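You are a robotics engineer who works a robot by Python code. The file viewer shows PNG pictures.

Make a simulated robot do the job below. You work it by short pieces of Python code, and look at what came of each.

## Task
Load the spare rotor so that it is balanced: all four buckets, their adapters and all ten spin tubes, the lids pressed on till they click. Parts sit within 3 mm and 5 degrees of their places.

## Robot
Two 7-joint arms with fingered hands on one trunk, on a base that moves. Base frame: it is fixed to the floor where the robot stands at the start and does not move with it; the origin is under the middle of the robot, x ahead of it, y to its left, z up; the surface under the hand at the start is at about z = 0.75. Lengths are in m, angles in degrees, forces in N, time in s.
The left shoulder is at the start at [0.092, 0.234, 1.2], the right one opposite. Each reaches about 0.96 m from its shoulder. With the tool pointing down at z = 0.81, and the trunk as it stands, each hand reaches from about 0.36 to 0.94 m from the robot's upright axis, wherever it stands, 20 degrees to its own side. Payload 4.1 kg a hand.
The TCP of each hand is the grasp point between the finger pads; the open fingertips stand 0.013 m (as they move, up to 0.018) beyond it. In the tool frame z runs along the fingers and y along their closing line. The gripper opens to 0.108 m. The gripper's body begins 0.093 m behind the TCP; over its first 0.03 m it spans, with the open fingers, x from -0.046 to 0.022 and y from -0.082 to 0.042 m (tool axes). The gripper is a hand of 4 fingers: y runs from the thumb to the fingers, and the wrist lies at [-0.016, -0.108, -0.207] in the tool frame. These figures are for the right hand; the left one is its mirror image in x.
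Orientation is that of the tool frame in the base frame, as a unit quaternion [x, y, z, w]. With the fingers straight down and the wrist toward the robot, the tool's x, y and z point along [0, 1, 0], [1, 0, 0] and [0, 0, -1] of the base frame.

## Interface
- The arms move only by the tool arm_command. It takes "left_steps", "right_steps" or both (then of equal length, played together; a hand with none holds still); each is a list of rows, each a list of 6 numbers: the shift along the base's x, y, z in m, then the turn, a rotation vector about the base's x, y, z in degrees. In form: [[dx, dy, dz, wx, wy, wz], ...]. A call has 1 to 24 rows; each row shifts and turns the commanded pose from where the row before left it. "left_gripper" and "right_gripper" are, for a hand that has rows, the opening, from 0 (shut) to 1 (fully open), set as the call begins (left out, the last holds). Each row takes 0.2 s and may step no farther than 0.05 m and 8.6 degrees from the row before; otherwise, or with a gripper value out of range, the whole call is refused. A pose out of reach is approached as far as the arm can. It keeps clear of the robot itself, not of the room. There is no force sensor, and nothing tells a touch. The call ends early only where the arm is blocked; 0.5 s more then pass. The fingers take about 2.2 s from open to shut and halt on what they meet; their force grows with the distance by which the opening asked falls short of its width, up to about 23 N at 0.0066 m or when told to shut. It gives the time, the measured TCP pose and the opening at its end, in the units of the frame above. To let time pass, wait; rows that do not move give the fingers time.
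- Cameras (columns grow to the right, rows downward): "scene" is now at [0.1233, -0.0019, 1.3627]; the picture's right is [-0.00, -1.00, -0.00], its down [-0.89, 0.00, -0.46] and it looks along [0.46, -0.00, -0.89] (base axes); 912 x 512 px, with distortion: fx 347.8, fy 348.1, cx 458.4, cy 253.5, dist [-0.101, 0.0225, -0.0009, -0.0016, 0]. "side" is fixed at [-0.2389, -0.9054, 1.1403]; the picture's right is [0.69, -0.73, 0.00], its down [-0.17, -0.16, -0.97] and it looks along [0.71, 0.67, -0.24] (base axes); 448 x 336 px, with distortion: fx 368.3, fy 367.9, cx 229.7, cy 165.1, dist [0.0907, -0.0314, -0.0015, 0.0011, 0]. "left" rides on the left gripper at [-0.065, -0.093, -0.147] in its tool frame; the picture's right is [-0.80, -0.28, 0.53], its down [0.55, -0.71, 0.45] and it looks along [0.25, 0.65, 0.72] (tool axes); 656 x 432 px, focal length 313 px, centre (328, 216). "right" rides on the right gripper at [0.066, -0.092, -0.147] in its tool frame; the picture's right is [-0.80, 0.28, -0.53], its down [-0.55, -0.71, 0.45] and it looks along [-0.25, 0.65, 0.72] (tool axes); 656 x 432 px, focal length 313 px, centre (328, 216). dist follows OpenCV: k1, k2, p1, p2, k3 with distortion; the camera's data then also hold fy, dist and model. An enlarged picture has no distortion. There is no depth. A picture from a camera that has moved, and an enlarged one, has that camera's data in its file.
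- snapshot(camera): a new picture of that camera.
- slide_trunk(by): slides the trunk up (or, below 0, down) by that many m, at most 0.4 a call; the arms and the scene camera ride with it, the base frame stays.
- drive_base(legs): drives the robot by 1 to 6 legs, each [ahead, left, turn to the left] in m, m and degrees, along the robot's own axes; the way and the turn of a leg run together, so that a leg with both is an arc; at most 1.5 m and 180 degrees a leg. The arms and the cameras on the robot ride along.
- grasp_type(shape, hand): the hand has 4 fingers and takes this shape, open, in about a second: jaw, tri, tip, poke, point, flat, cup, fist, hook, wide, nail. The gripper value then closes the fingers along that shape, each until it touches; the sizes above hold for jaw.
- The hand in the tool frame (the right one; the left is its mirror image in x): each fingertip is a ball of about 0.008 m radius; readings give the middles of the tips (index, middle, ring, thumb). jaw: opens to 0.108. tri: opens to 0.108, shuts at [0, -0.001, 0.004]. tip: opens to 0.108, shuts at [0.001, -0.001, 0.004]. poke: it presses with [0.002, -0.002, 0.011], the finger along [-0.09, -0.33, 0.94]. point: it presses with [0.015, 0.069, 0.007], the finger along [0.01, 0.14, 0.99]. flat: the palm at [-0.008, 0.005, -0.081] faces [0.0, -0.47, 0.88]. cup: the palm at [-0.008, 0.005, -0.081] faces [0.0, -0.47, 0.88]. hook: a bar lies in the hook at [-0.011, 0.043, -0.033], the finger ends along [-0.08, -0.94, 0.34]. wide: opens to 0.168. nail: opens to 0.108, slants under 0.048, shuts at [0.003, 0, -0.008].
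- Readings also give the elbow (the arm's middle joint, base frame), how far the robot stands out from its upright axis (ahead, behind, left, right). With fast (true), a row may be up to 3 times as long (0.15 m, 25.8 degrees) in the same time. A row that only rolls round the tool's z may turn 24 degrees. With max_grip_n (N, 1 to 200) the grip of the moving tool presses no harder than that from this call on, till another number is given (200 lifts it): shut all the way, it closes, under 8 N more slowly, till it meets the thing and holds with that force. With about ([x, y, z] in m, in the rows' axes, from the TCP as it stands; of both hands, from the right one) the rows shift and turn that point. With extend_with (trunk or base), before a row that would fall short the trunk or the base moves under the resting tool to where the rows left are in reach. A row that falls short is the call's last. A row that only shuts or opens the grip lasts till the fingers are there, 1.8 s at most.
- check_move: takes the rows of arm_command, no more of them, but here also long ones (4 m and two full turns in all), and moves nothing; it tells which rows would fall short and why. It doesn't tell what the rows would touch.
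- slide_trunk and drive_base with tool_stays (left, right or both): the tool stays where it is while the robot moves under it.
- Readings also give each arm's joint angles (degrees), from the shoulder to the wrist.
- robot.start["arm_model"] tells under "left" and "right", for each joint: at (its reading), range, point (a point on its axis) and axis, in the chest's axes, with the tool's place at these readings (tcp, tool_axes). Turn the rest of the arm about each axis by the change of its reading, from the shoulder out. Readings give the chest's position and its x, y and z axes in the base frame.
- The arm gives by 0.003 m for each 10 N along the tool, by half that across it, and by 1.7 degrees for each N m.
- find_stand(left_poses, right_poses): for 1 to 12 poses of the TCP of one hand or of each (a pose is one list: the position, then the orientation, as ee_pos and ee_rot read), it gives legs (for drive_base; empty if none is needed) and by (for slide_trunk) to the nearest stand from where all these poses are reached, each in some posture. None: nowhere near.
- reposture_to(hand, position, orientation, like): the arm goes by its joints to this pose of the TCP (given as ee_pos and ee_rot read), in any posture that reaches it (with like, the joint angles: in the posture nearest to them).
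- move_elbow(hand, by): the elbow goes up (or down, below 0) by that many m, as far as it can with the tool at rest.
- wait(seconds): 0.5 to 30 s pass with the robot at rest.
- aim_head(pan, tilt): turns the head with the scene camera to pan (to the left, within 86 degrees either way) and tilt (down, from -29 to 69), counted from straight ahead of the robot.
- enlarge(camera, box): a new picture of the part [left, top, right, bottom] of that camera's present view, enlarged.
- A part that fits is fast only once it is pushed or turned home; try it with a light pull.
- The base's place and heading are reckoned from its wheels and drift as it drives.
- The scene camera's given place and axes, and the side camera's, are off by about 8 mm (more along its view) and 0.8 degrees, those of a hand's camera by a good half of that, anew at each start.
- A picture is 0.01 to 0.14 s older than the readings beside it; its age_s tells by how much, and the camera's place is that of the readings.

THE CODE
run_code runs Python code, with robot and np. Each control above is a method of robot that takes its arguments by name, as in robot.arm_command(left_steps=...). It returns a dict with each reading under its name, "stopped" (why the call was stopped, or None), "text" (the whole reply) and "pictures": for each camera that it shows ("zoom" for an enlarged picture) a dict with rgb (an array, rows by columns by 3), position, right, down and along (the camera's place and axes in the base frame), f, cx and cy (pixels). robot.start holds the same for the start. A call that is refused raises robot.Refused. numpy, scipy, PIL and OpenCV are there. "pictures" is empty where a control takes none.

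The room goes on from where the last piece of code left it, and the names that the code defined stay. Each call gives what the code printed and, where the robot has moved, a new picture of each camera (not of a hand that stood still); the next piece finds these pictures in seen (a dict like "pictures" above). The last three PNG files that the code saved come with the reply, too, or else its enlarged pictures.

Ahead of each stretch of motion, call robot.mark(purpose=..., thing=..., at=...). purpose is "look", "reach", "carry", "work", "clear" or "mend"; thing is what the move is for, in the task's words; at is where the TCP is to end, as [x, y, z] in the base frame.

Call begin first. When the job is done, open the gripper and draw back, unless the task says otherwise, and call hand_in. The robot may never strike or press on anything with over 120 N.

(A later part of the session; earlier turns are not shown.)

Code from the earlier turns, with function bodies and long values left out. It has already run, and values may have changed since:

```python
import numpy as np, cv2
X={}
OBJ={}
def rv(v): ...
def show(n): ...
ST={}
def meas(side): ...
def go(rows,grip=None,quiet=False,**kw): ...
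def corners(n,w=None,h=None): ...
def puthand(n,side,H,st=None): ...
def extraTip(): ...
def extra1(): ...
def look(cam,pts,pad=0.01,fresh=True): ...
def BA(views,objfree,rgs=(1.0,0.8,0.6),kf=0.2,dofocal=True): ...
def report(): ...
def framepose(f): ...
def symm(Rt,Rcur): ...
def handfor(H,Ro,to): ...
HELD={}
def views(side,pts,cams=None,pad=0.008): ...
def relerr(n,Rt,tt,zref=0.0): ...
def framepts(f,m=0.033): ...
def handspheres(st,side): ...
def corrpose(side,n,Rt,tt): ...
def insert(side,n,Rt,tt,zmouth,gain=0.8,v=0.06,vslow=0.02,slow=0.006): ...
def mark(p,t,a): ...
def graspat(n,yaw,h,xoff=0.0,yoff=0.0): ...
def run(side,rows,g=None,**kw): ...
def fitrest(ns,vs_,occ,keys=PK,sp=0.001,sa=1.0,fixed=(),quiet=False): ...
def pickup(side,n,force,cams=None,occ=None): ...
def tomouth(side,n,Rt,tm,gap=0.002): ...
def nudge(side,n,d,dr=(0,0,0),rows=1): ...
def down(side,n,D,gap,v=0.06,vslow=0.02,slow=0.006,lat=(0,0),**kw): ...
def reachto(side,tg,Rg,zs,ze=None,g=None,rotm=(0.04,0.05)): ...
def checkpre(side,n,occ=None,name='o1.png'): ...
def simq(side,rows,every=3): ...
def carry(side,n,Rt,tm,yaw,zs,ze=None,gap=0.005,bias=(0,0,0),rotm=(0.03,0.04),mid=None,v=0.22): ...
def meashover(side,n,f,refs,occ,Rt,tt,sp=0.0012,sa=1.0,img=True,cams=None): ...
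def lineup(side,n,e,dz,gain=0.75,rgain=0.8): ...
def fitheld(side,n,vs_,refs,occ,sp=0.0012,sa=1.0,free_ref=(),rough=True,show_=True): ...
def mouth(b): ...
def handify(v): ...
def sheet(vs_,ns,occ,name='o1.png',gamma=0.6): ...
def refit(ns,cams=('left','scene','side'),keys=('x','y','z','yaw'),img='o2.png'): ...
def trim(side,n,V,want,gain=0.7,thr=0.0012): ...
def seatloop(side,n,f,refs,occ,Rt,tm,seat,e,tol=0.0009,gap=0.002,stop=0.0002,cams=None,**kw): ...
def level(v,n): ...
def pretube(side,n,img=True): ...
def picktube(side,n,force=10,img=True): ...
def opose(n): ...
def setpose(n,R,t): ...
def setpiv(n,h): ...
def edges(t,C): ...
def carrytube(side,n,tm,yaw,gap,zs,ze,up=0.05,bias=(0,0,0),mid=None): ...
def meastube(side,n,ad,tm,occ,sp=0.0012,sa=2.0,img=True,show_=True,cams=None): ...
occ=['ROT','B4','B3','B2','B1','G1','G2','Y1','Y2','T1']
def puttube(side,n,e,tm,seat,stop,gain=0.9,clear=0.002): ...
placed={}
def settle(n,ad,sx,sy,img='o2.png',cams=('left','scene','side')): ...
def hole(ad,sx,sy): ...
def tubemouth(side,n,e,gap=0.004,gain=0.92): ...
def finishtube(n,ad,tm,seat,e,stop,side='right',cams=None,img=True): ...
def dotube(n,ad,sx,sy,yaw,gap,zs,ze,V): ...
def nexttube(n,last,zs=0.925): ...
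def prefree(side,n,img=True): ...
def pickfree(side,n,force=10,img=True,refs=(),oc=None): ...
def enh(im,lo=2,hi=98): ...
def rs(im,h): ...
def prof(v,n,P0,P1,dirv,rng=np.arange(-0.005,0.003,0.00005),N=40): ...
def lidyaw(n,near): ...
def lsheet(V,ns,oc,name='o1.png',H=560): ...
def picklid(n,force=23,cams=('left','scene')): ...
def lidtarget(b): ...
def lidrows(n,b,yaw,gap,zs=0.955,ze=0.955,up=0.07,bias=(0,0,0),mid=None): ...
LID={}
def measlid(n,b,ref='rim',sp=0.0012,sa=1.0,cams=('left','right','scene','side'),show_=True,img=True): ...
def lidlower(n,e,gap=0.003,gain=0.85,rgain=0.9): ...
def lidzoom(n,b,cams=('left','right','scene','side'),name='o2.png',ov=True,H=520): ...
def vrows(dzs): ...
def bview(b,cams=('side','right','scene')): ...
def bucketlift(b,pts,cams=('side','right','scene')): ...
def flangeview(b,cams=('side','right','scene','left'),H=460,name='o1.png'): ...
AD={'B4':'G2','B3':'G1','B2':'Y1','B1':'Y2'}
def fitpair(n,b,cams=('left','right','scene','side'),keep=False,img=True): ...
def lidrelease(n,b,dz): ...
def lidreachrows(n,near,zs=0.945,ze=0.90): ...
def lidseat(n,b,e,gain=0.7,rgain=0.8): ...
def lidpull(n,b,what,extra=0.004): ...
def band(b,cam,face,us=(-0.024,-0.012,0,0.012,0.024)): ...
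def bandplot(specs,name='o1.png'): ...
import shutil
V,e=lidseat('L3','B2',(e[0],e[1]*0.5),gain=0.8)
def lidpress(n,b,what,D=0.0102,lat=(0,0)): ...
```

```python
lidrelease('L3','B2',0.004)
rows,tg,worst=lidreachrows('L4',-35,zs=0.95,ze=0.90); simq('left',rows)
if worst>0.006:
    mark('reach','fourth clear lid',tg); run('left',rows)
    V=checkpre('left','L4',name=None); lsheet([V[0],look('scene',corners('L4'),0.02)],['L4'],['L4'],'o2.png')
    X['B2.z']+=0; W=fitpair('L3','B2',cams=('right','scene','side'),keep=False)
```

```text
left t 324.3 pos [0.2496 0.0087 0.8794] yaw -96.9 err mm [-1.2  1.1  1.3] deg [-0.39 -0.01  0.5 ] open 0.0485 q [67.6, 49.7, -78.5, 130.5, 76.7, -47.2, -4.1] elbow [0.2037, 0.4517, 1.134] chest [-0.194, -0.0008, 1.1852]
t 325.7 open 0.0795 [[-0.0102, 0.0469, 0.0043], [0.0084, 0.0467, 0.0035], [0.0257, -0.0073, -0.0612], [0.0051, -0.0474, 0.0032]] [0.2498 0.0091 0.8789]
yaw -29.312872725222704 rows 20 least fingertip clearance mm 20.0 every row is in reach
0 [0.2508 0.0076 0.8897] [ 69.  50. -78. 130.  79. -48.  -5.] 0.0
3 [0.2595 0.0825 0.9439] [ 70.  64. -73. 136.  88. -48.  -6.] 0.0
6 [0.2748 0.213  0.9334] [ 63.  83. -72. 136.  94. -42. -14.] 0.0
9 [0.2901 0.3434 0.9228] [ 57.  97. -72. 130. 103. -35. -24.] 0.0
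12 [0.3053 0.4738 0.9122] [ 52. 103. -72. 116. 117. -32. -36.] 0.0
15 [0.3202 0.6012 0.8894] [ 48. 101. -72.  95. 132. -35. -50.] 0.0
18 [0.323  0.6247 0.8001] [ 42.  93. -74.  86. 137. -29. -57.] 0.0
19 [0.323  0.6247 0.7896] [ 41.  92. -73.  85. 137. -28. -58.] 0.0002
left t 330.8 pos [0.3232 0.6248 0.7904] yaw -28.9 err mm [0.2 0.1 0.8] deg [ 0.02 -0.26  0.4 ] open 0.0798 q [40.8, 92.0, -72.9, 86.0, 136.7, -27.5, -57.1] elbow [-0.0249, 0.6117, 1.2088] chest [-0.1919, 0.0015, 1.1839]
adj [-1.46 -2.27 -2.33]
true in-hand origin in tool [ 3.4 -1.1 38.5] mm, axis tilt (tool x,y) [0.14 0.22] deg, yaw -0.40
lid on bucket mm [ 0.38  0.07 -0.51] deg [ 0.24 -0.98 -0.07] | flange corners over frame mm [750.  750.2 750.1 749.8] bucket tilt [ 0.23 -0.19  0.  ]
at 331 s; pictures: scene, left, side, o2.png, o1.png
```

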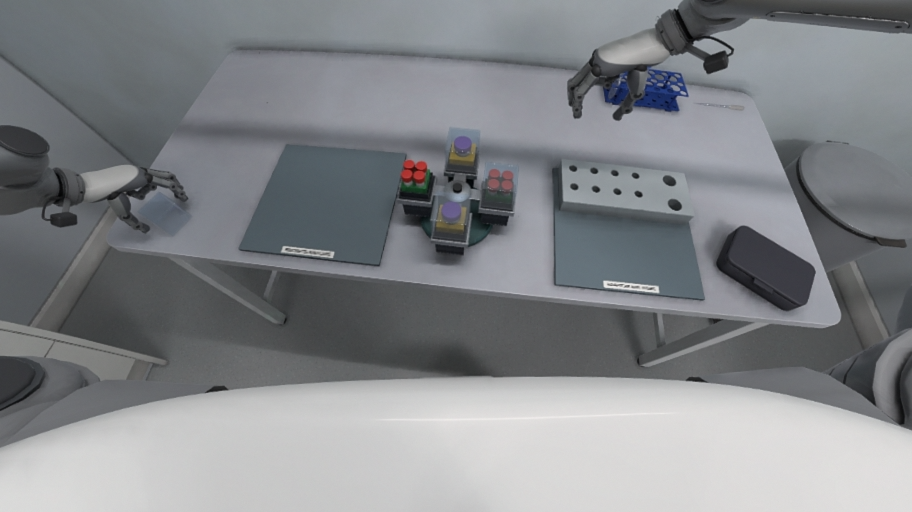

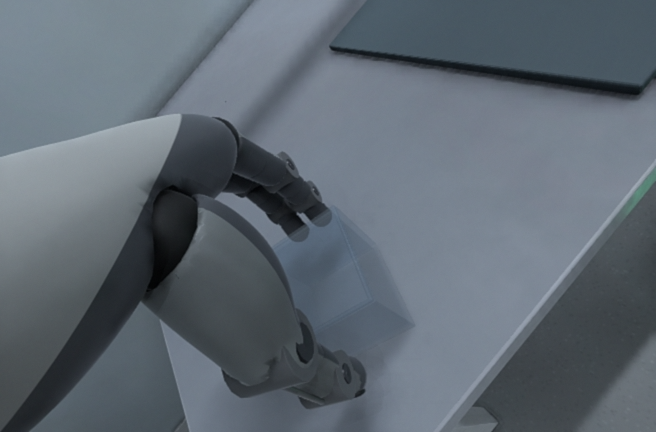

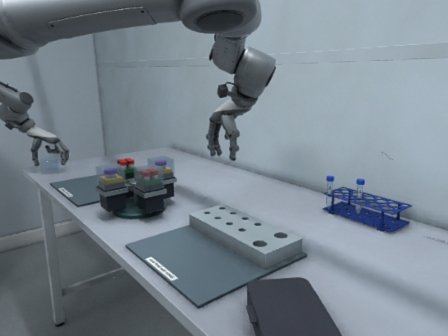

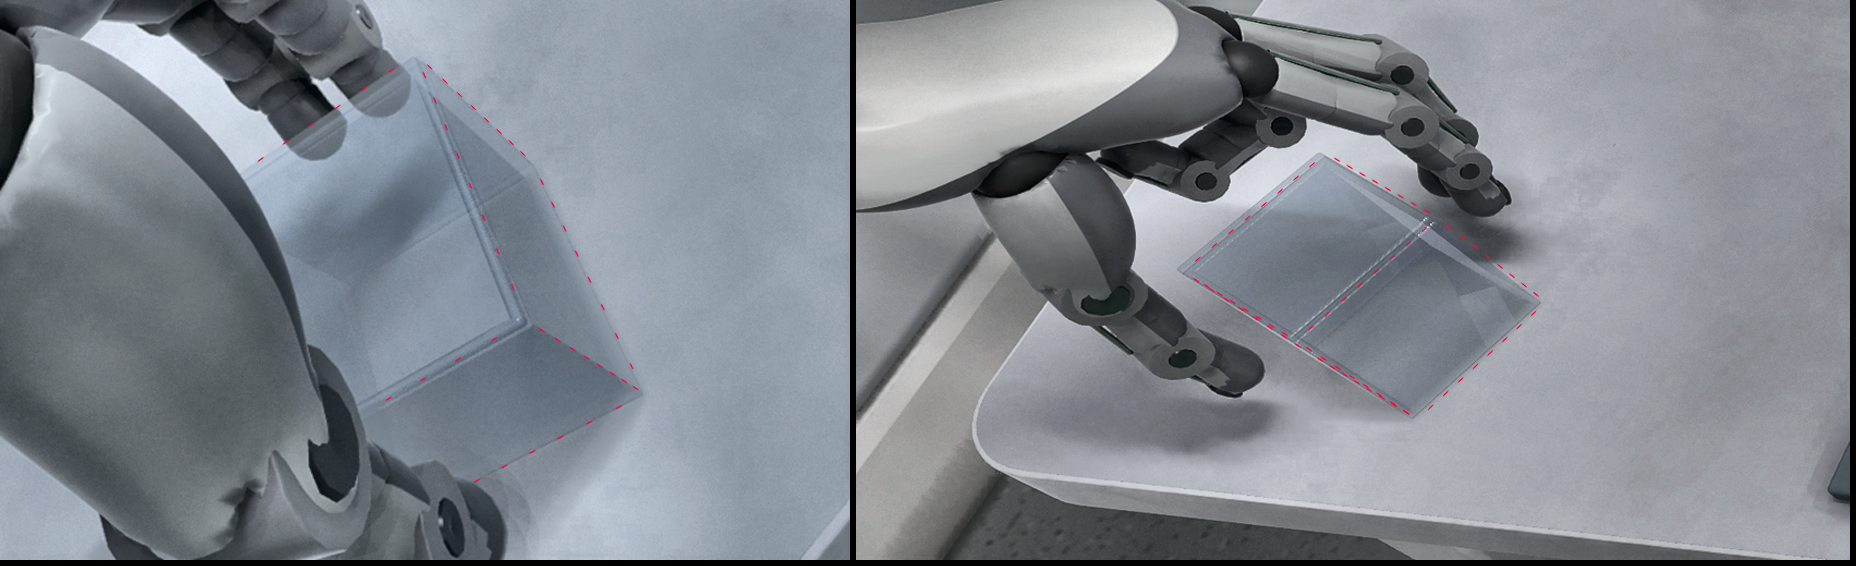

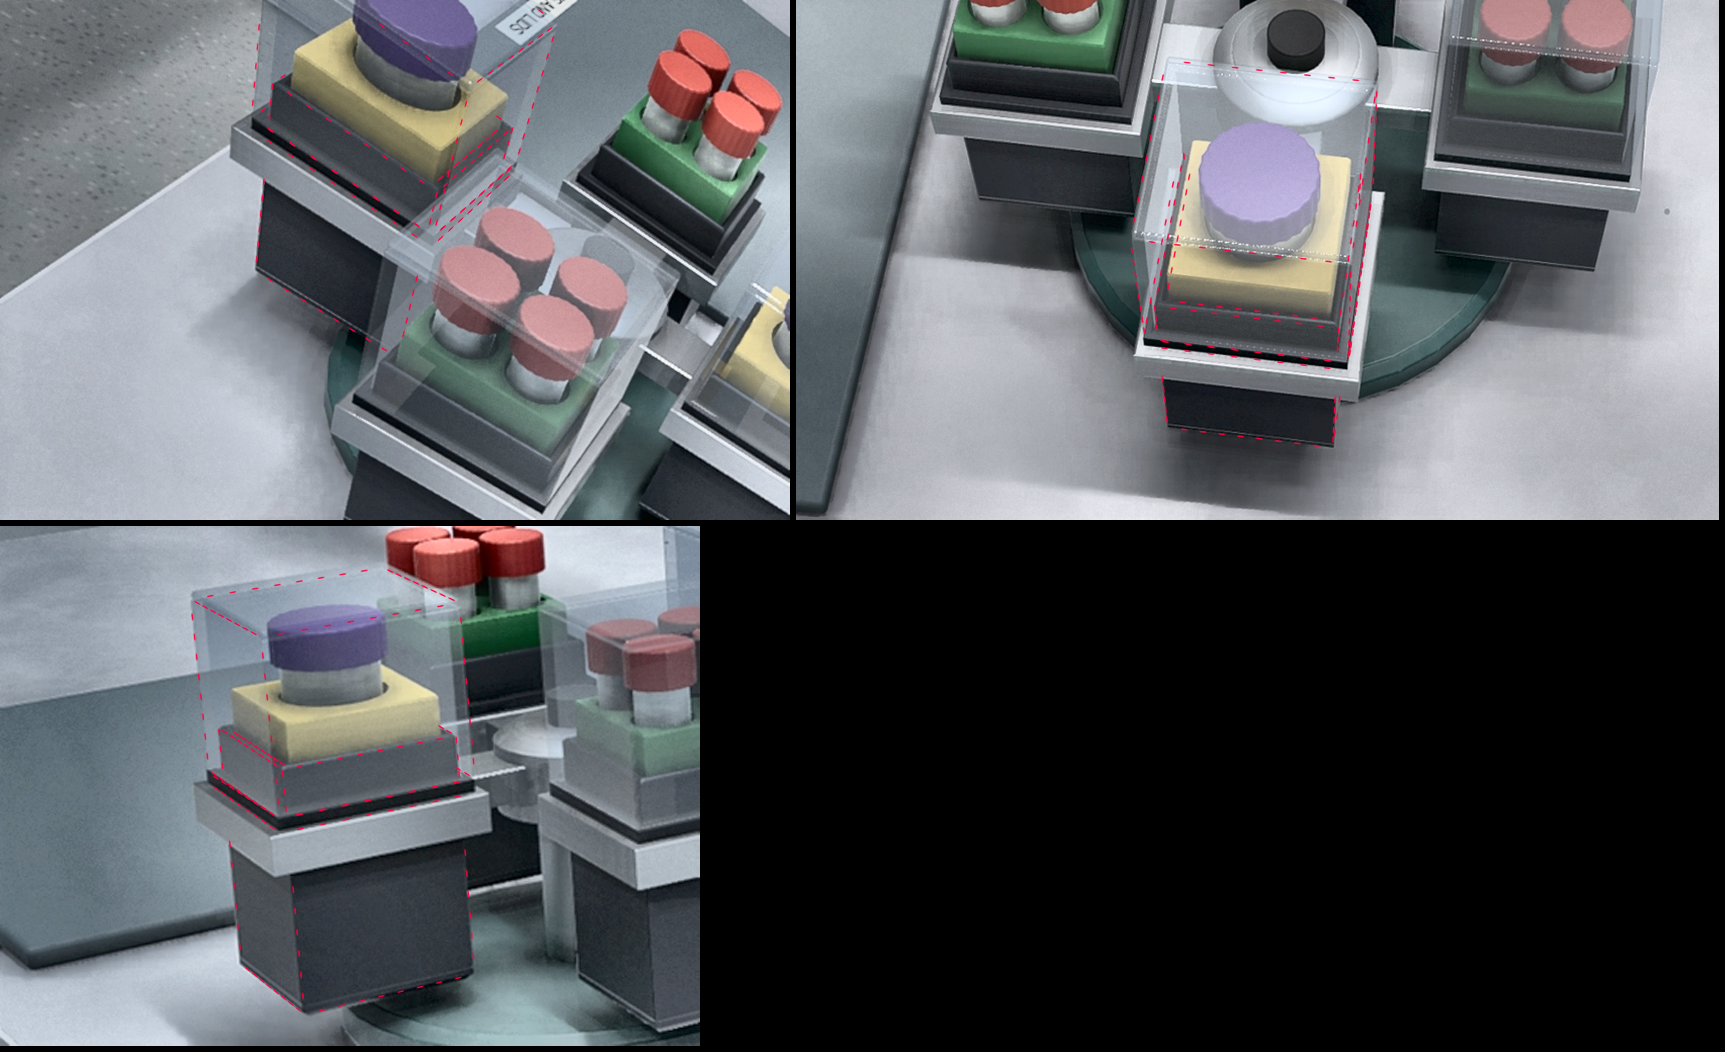

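```python
W=[look(c,corners('ROT'),0.0) for c in ('right','scene','side')]
old={b:opose(b)[1].copy() for b in AD}
oc=[m for m in occ if OBJ[m]!='lid']
fitrest(list(AD),W,oc,keys=('x','y','z','yaw'),fixed=['ROT','G1','T1','T5','T2','T6'],quiet=True)
for b in AD:
    dd=opose(b)[1]-old[b]; print(show(b),(dd*1e3).round(2))
    if b in LID:
        for m in [AD[b],LID[b]]+[m for m in placed if placed[m][0]==AD[b]]:
            X[m+'.x']+=dd[0]; X[m+'.y']+=dd[1]
V=picklid('L4'); shutil.copy('o1.png','o2.png')
H=HELD['left']
if abs(H[1][0]-0.001)<0.005 and abs(H[1][1]+0.001)<0.004 and abs(H[1][2]-0.04)<0.005:
    rows,worst=lidrows('L4','B3',-98,0.043,zs=0.93,ze=0.957); simq('left',rows)
    if worst>0.002:
        Rt,tm,seat=lidtarget('B3')
        mark('carry','fourth lid onto the left bucket',seat+[0,0,H[1][2]])
        run('left',rows); print(ST['left_fingertips']); puthand('L4','left',H)
        V,e=measlid('L4','B3',sp=0.0015)
```

```text
B4 x=0.3164 y=-0.0752 z=0.7749 rx=0.00 ry=0.00 yaw=-8.02 [-1.03  0.16 -0.4 ]
B3 x=0.3380 y=0.0768 z=0.7744 rx=0.00 ry=0.00 yaw=-7.72 [-0.12  0.09 -0.08]
B2 x=0.2517 y=0.0113 z=0.7749 rx=0.00 ry=0.00 yaw=-98.42 [0.91 0.92 0.04]
B1 x=0.4028 y=-0.0108 z=0.7749 rx=0.00 ry=0.00 yaw=-8.09 [-0.06  0.01 -0.3 ]
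t 332.7 open 0.0504 [[-0.0088, 0.0331, 0.0046], [0.0101, 0.034, 0.005], [0.027, -0.0062, -0.0661], [0.0036, -0.0364, 0.0035]] [0.3232 0.6247 0.7906]
left: L4 n46/46 0.07  adj [-0.61 -0.5  -0.47 -0.03  0.02 -0.04]
scene: L4 n58/58 0.05  adj [ 0.39  0.06  0.01  0.01 -0.04 -0.04]
sd {'x': 0.74, 'y': 0.72, 'z': 0.75, 'rx': 0.15, 'ry': 0.16, 'yaw': 0.15}
origin in tool [ 3.4 -1.2 38.7] mm, axis tilt (tool x,y) [-0.26 -0.06] deg, yaw -0.19
L4 x=0.3235 y=0.6278 z=0.7514 rx=0.33 ry=-0.63 yaw=-29.11
rows 19 least clearance mm 20.4 every row is in reach
0 [0.323  0.6247 0.8002] [ 41.  93. -73.  87. 136. -28. -56.] 0.0001
3 [0.3233 0.611  0.9066] [ 48. 101. -70.  92. 135. -40. -55.] 0.0
6 [0.3258 0.4929 0.9365] [ 54. 101. -68. 108. 126. -42. -47.] 0.0
9 [0.3285 0.3672 0.9427] [ 59.  93. -67. 119. 117. -45. -41.] 0.0
12 [0.3311 0.2415 0.9489] [ 65.  80. -67. 123. 111. -50. -35.] 0.0
15 [0.3338 0.116  0.9544] [ 72.  63. -69. 121. 107. -54. -30.] 0.0
18 [0.3347 0.076  0.932 ] [ 72.  57. -71. 119. 102. -52. -28.] 0.0001
left t 337.0 pos [0.3347 0.0747 0.9347] yaw -97.0 err mm [ 0.  -1.3  2.7] deg [-0.32 -0.12  0.53] open 0.0496 q [73.8, 57.7, -72.3, 119.5, 102.8, -51.0, -27.3] elbow [0.1913, 0.4773, 1.1881] chest [-0.1924, -0.0015, 1.1814]
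[[-0.01, 0.0332, 0.0035], [0.0082, 0.0327, 0.004], [0.0265, -0.005, -0.0701], [0.0036, -0.0364, 0.0035]]
offset from target (base axes) mm [ 0.79 -0.57 42.7 ] turn deg [ 0.12  0.24 -0.14]
origin in tool [ 4.  -2.2 41.7] mm, axis tilt (tool x,y) [0.15 0.33] deg, yaw -0.87
at 337 s; pictures: scene, left, side, o2.png, o1.png
```

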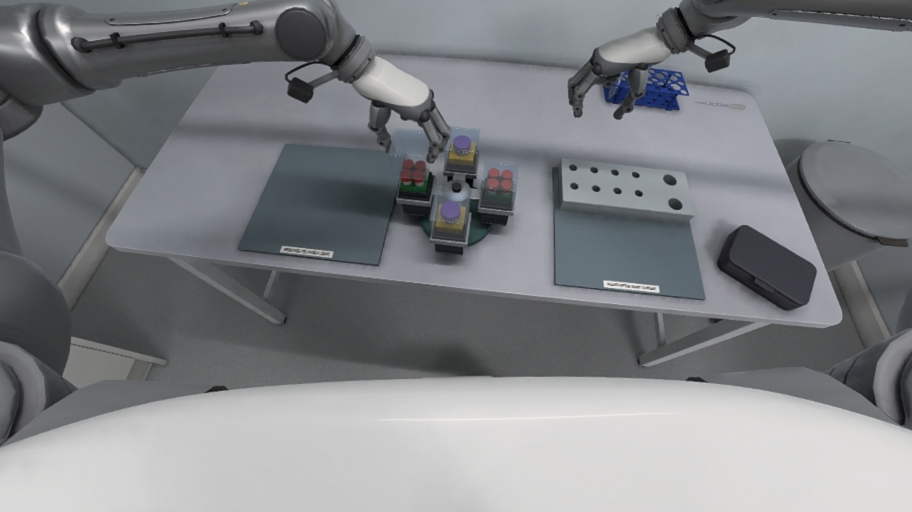

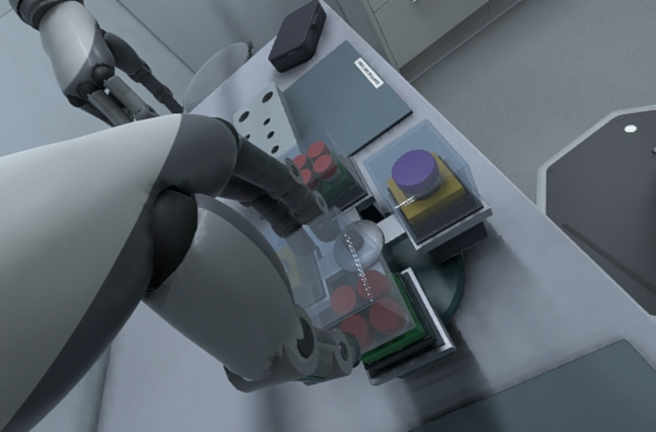

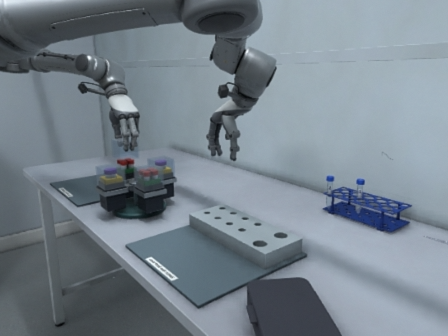

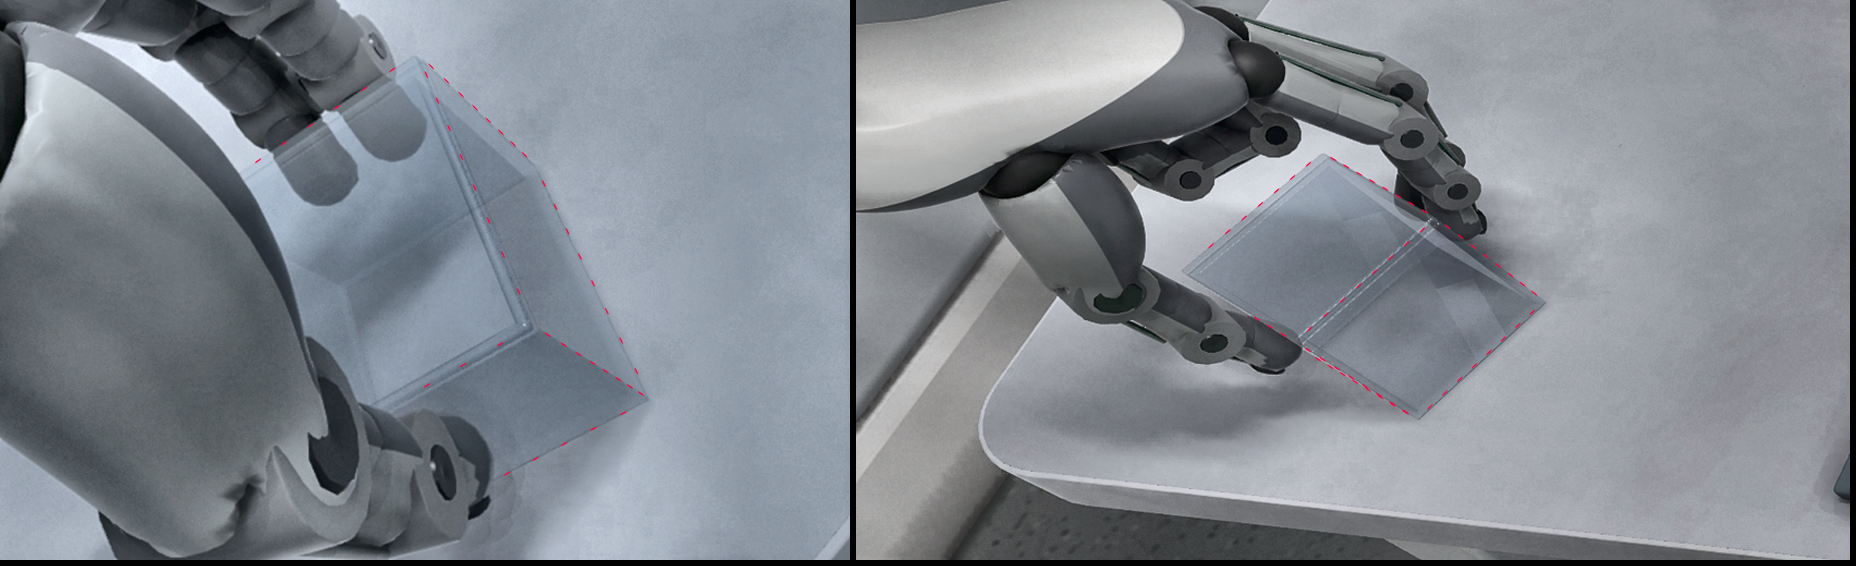

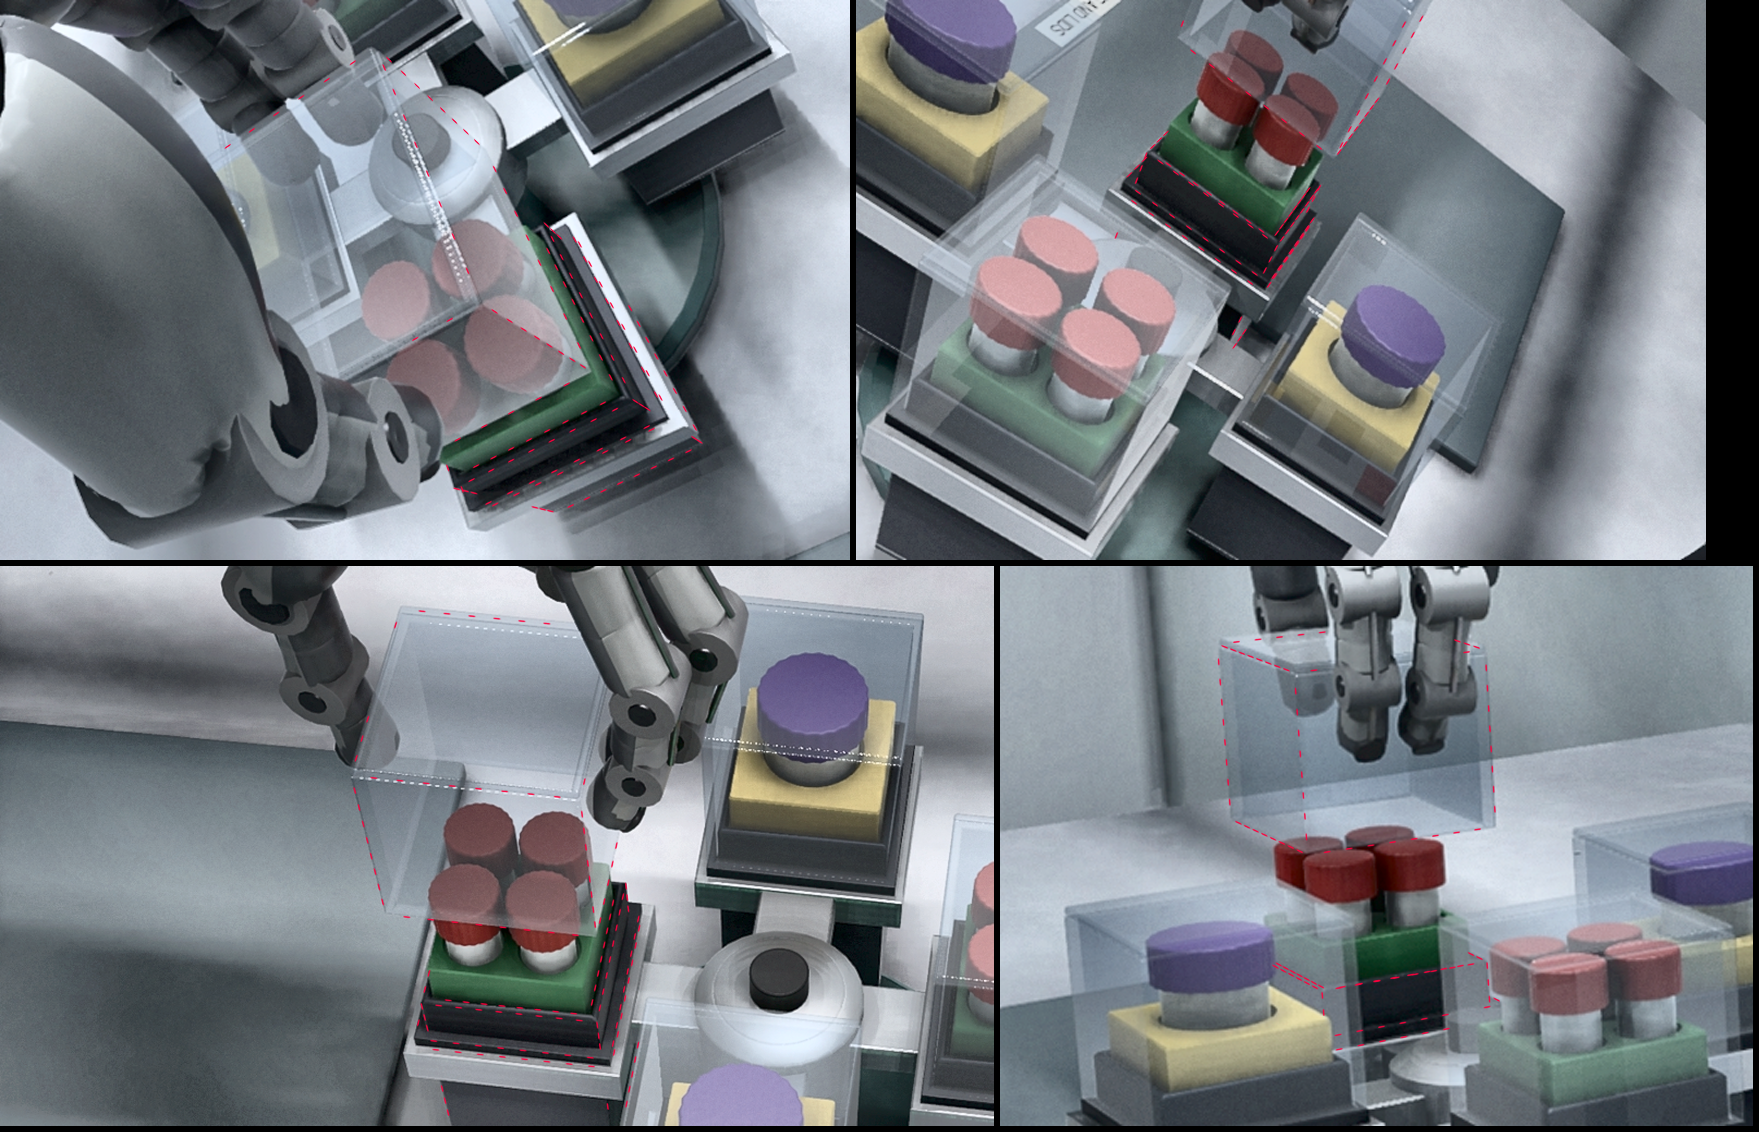

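```python
lidlower('L4',(e[0],e[1]*0),gap=0.0035,gain=0.5)
V,e=measlid('L4','B3',sp=0.001,sa=0.5)
```

```text
left t 339.1 pos [0.3329 0.077  0.894 ] yaw -97.0 err mm [-1.4  0.7  1.2] deg [-0.43 -0.11  0.53] open 0.0487 q [70.3, 56.3, -74.3, 118.8, 98.6, -48.8, -28.0] elbow [0.1903, 0.474, 1.1672] chest [-0.1925, -0.0014, 1.1814]
[[-0.01, 0.0332, 0.0035], [0.0082, 0.0327, 0.004], [0.0265, -0.005, -0.0701], [0.0036, -0.0364, 0.0035]]
offset from target (base axes) mm [-1.63  0.49  3.83] turn deg [-0.14  0.29 -0.11]
origin in tool [ 3.5 -0.9 39.9] mm, axis tilt (tool x,y) [0.18 0.18] deg, yaw -0.83
at 339 s; pictures: scene, left, side, o1.png
```

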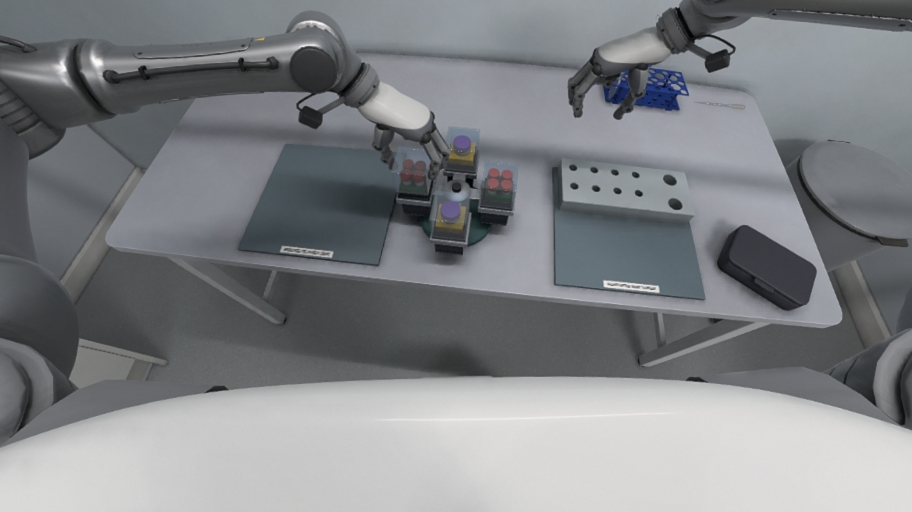

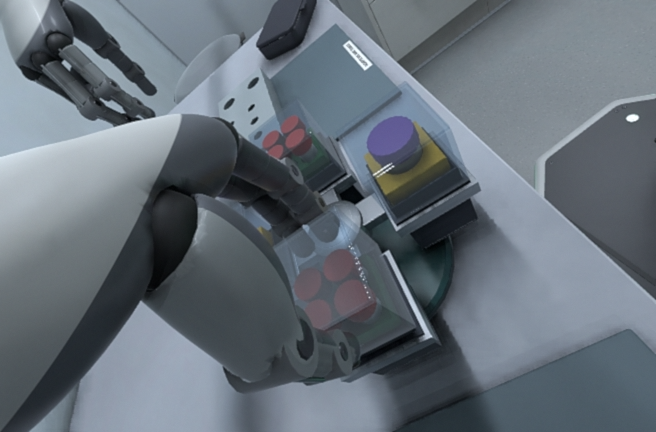

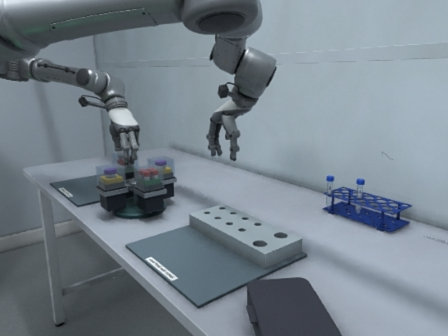

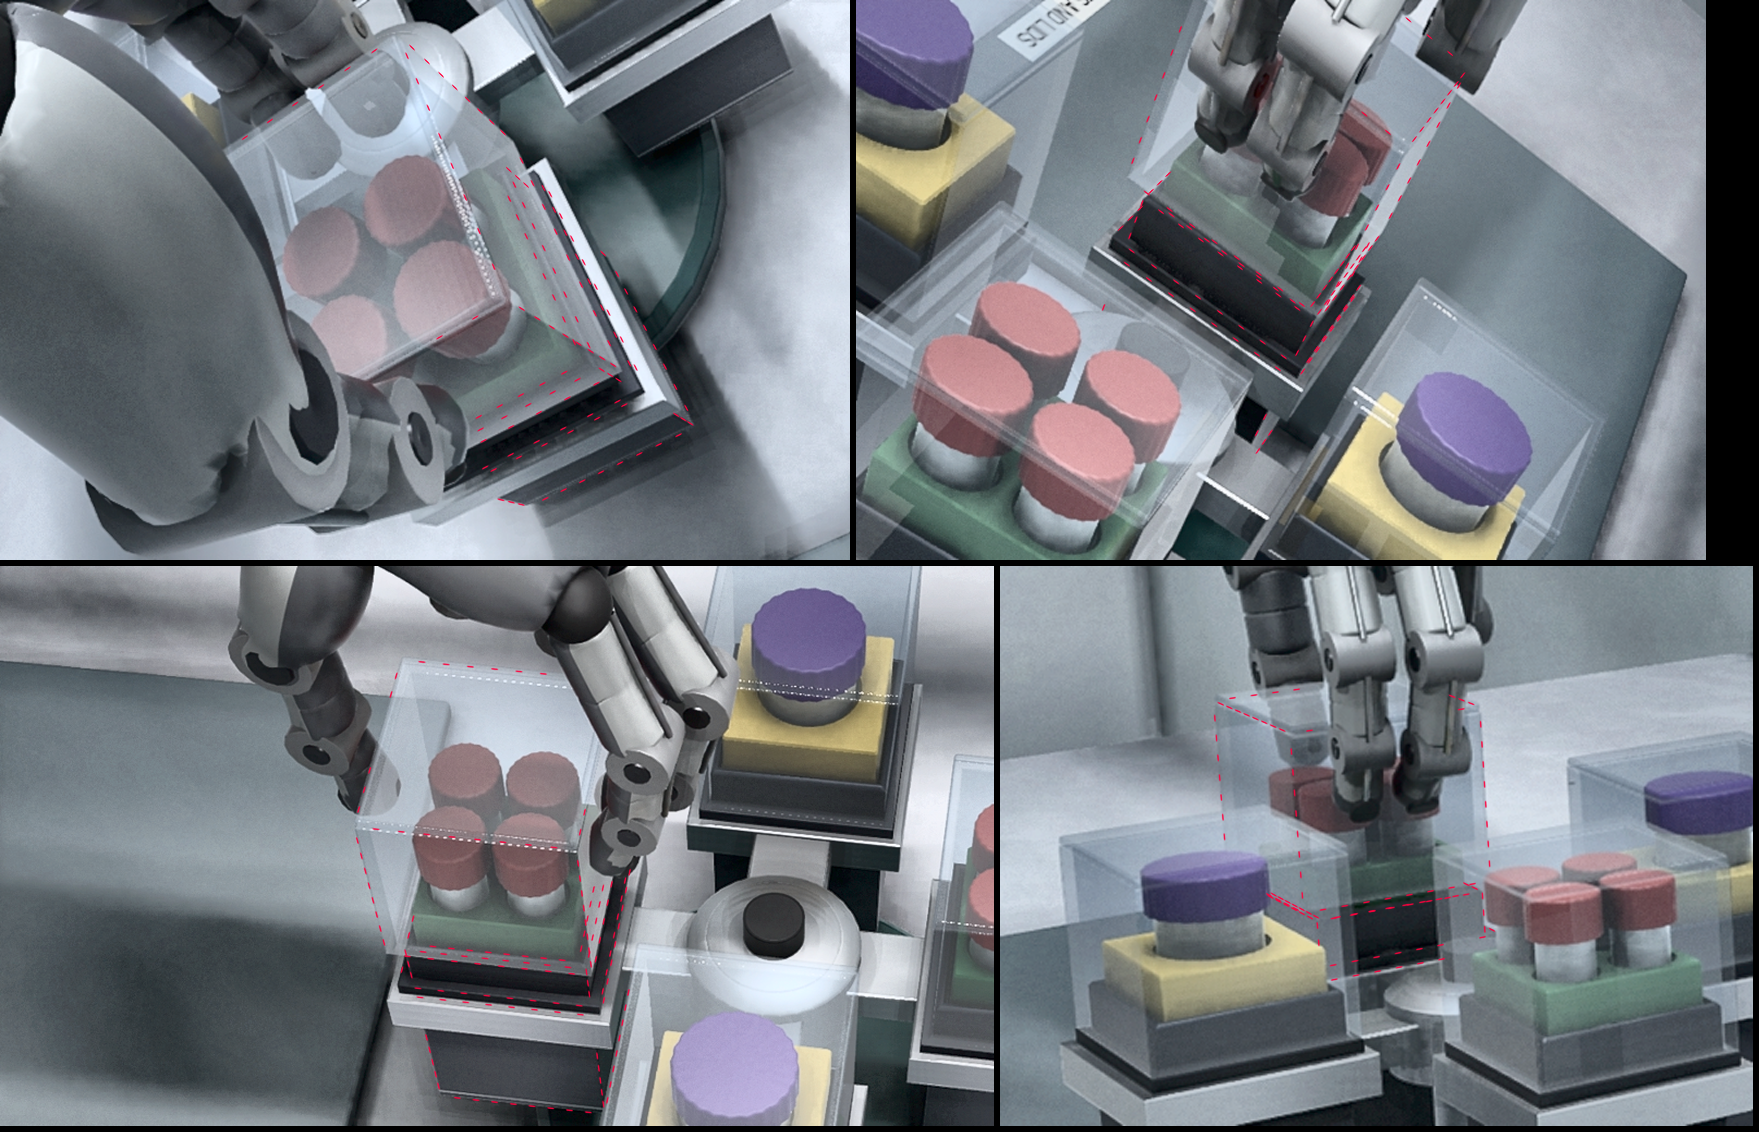

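```python
lidlower('L4',(e[0],e[1]*0),gap=0.0019,gain=0.68)
V,e=measlid('L4','B3',sp=0.0008,sa=0.5)
```

```text
left t 340.0 pos [0.334  0.0751 0.8912] yaw -97.0 err mm [-1.4 -0.9  0.3] deg [-0.43 -0.11  0.53] open 0.0487 q [70.0, 56.1, -74.4, 118.6, 98.2, -48.7, -28.0] elbow [0.1903, 0.4747, 1.1669] chest [-0.1925, -0.0015, 1.1814]
[[-0.01, 0.0332, 0.0035], [0.0082, 0.0327, 0.004], [0.0265, -0.005, -0.0701], [0.0036, -0.0364, 0.0035]]
offset from target (base axes) mm [-1.22 -0.16  0.21] turn deg [-0.29  0.11 -0.09]
origin in tool [ 2.7 -2.1 40.7] mm, axis tilt (tool x,y) [-0.02  0.05] deg, yaw -0.81
at 340 s; pictures: scene, left, side, o1.png
```

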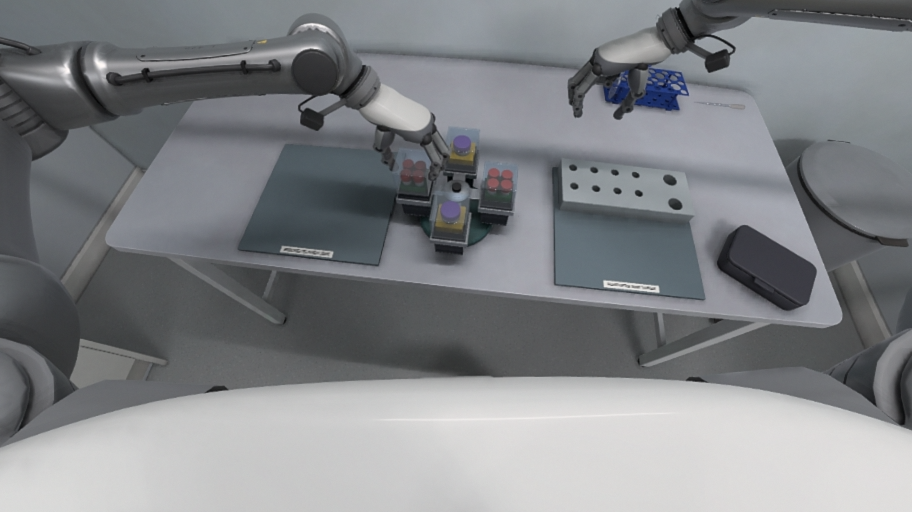

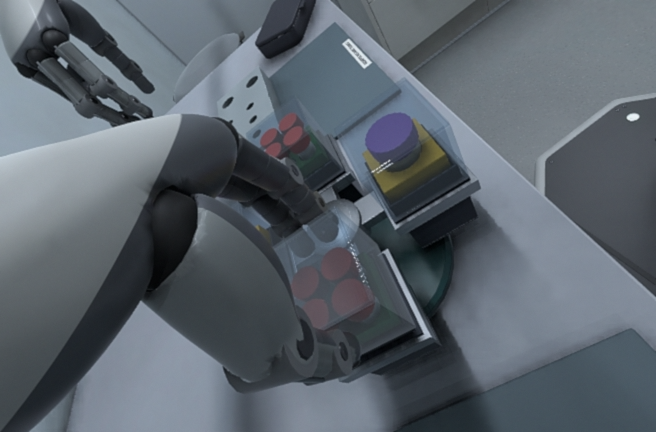

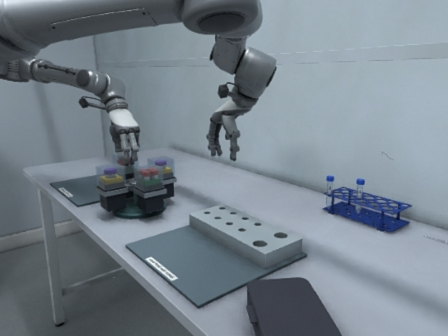

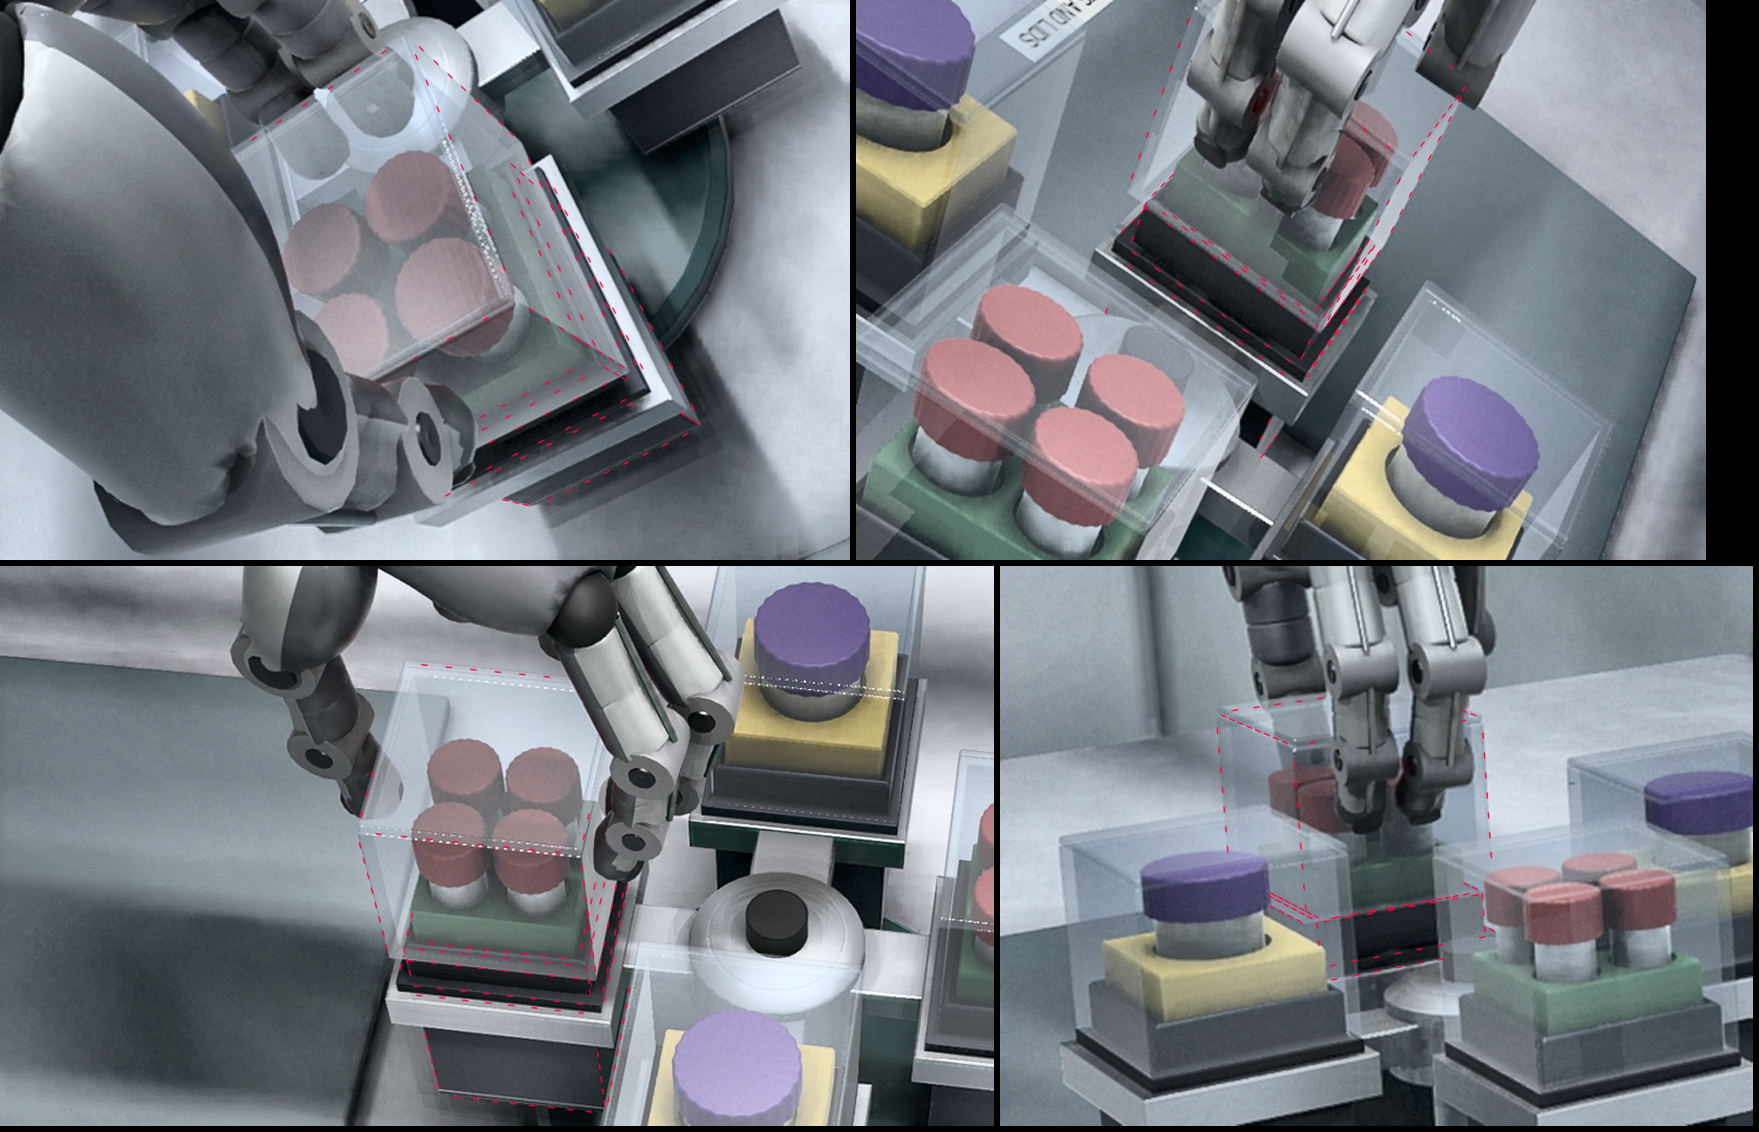

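```python
nudge('left','L4',np.array([0.0009,0.0001,0.0]))
V,e=measlid('L4','B3',sp=0.0007,sa=0.4)
```

```text
left t 340.7 pos [0.3346 0.0749 0.8929] yaw -97.0 err mm [-1.7 -1.2  2. ] deg [-0.43 -0.11  0.53] open 0.0487 q [70.1, 55.9, -74.4, 118.2, 98.4, -48.8, -28.2] elbow [0.1917, 0.4715, 1.1629] chest [-0.1925, -0.0015, 1.1814]
dq [ 0.1 -0.2  0.  -0.4  0.2 -0.1 -0.2]
offset from target (base axes) mm [ 0.3  -0.65  0.23] turn deg [-0.24  0.37 -0.05]
origin in tool [ 3.6 -1.9 42.4] mm, axis tilt (tool x,y) [0.24 0.07] deg, yaw -0.78
at 341 s; pictures: scene, side, o1.png
```

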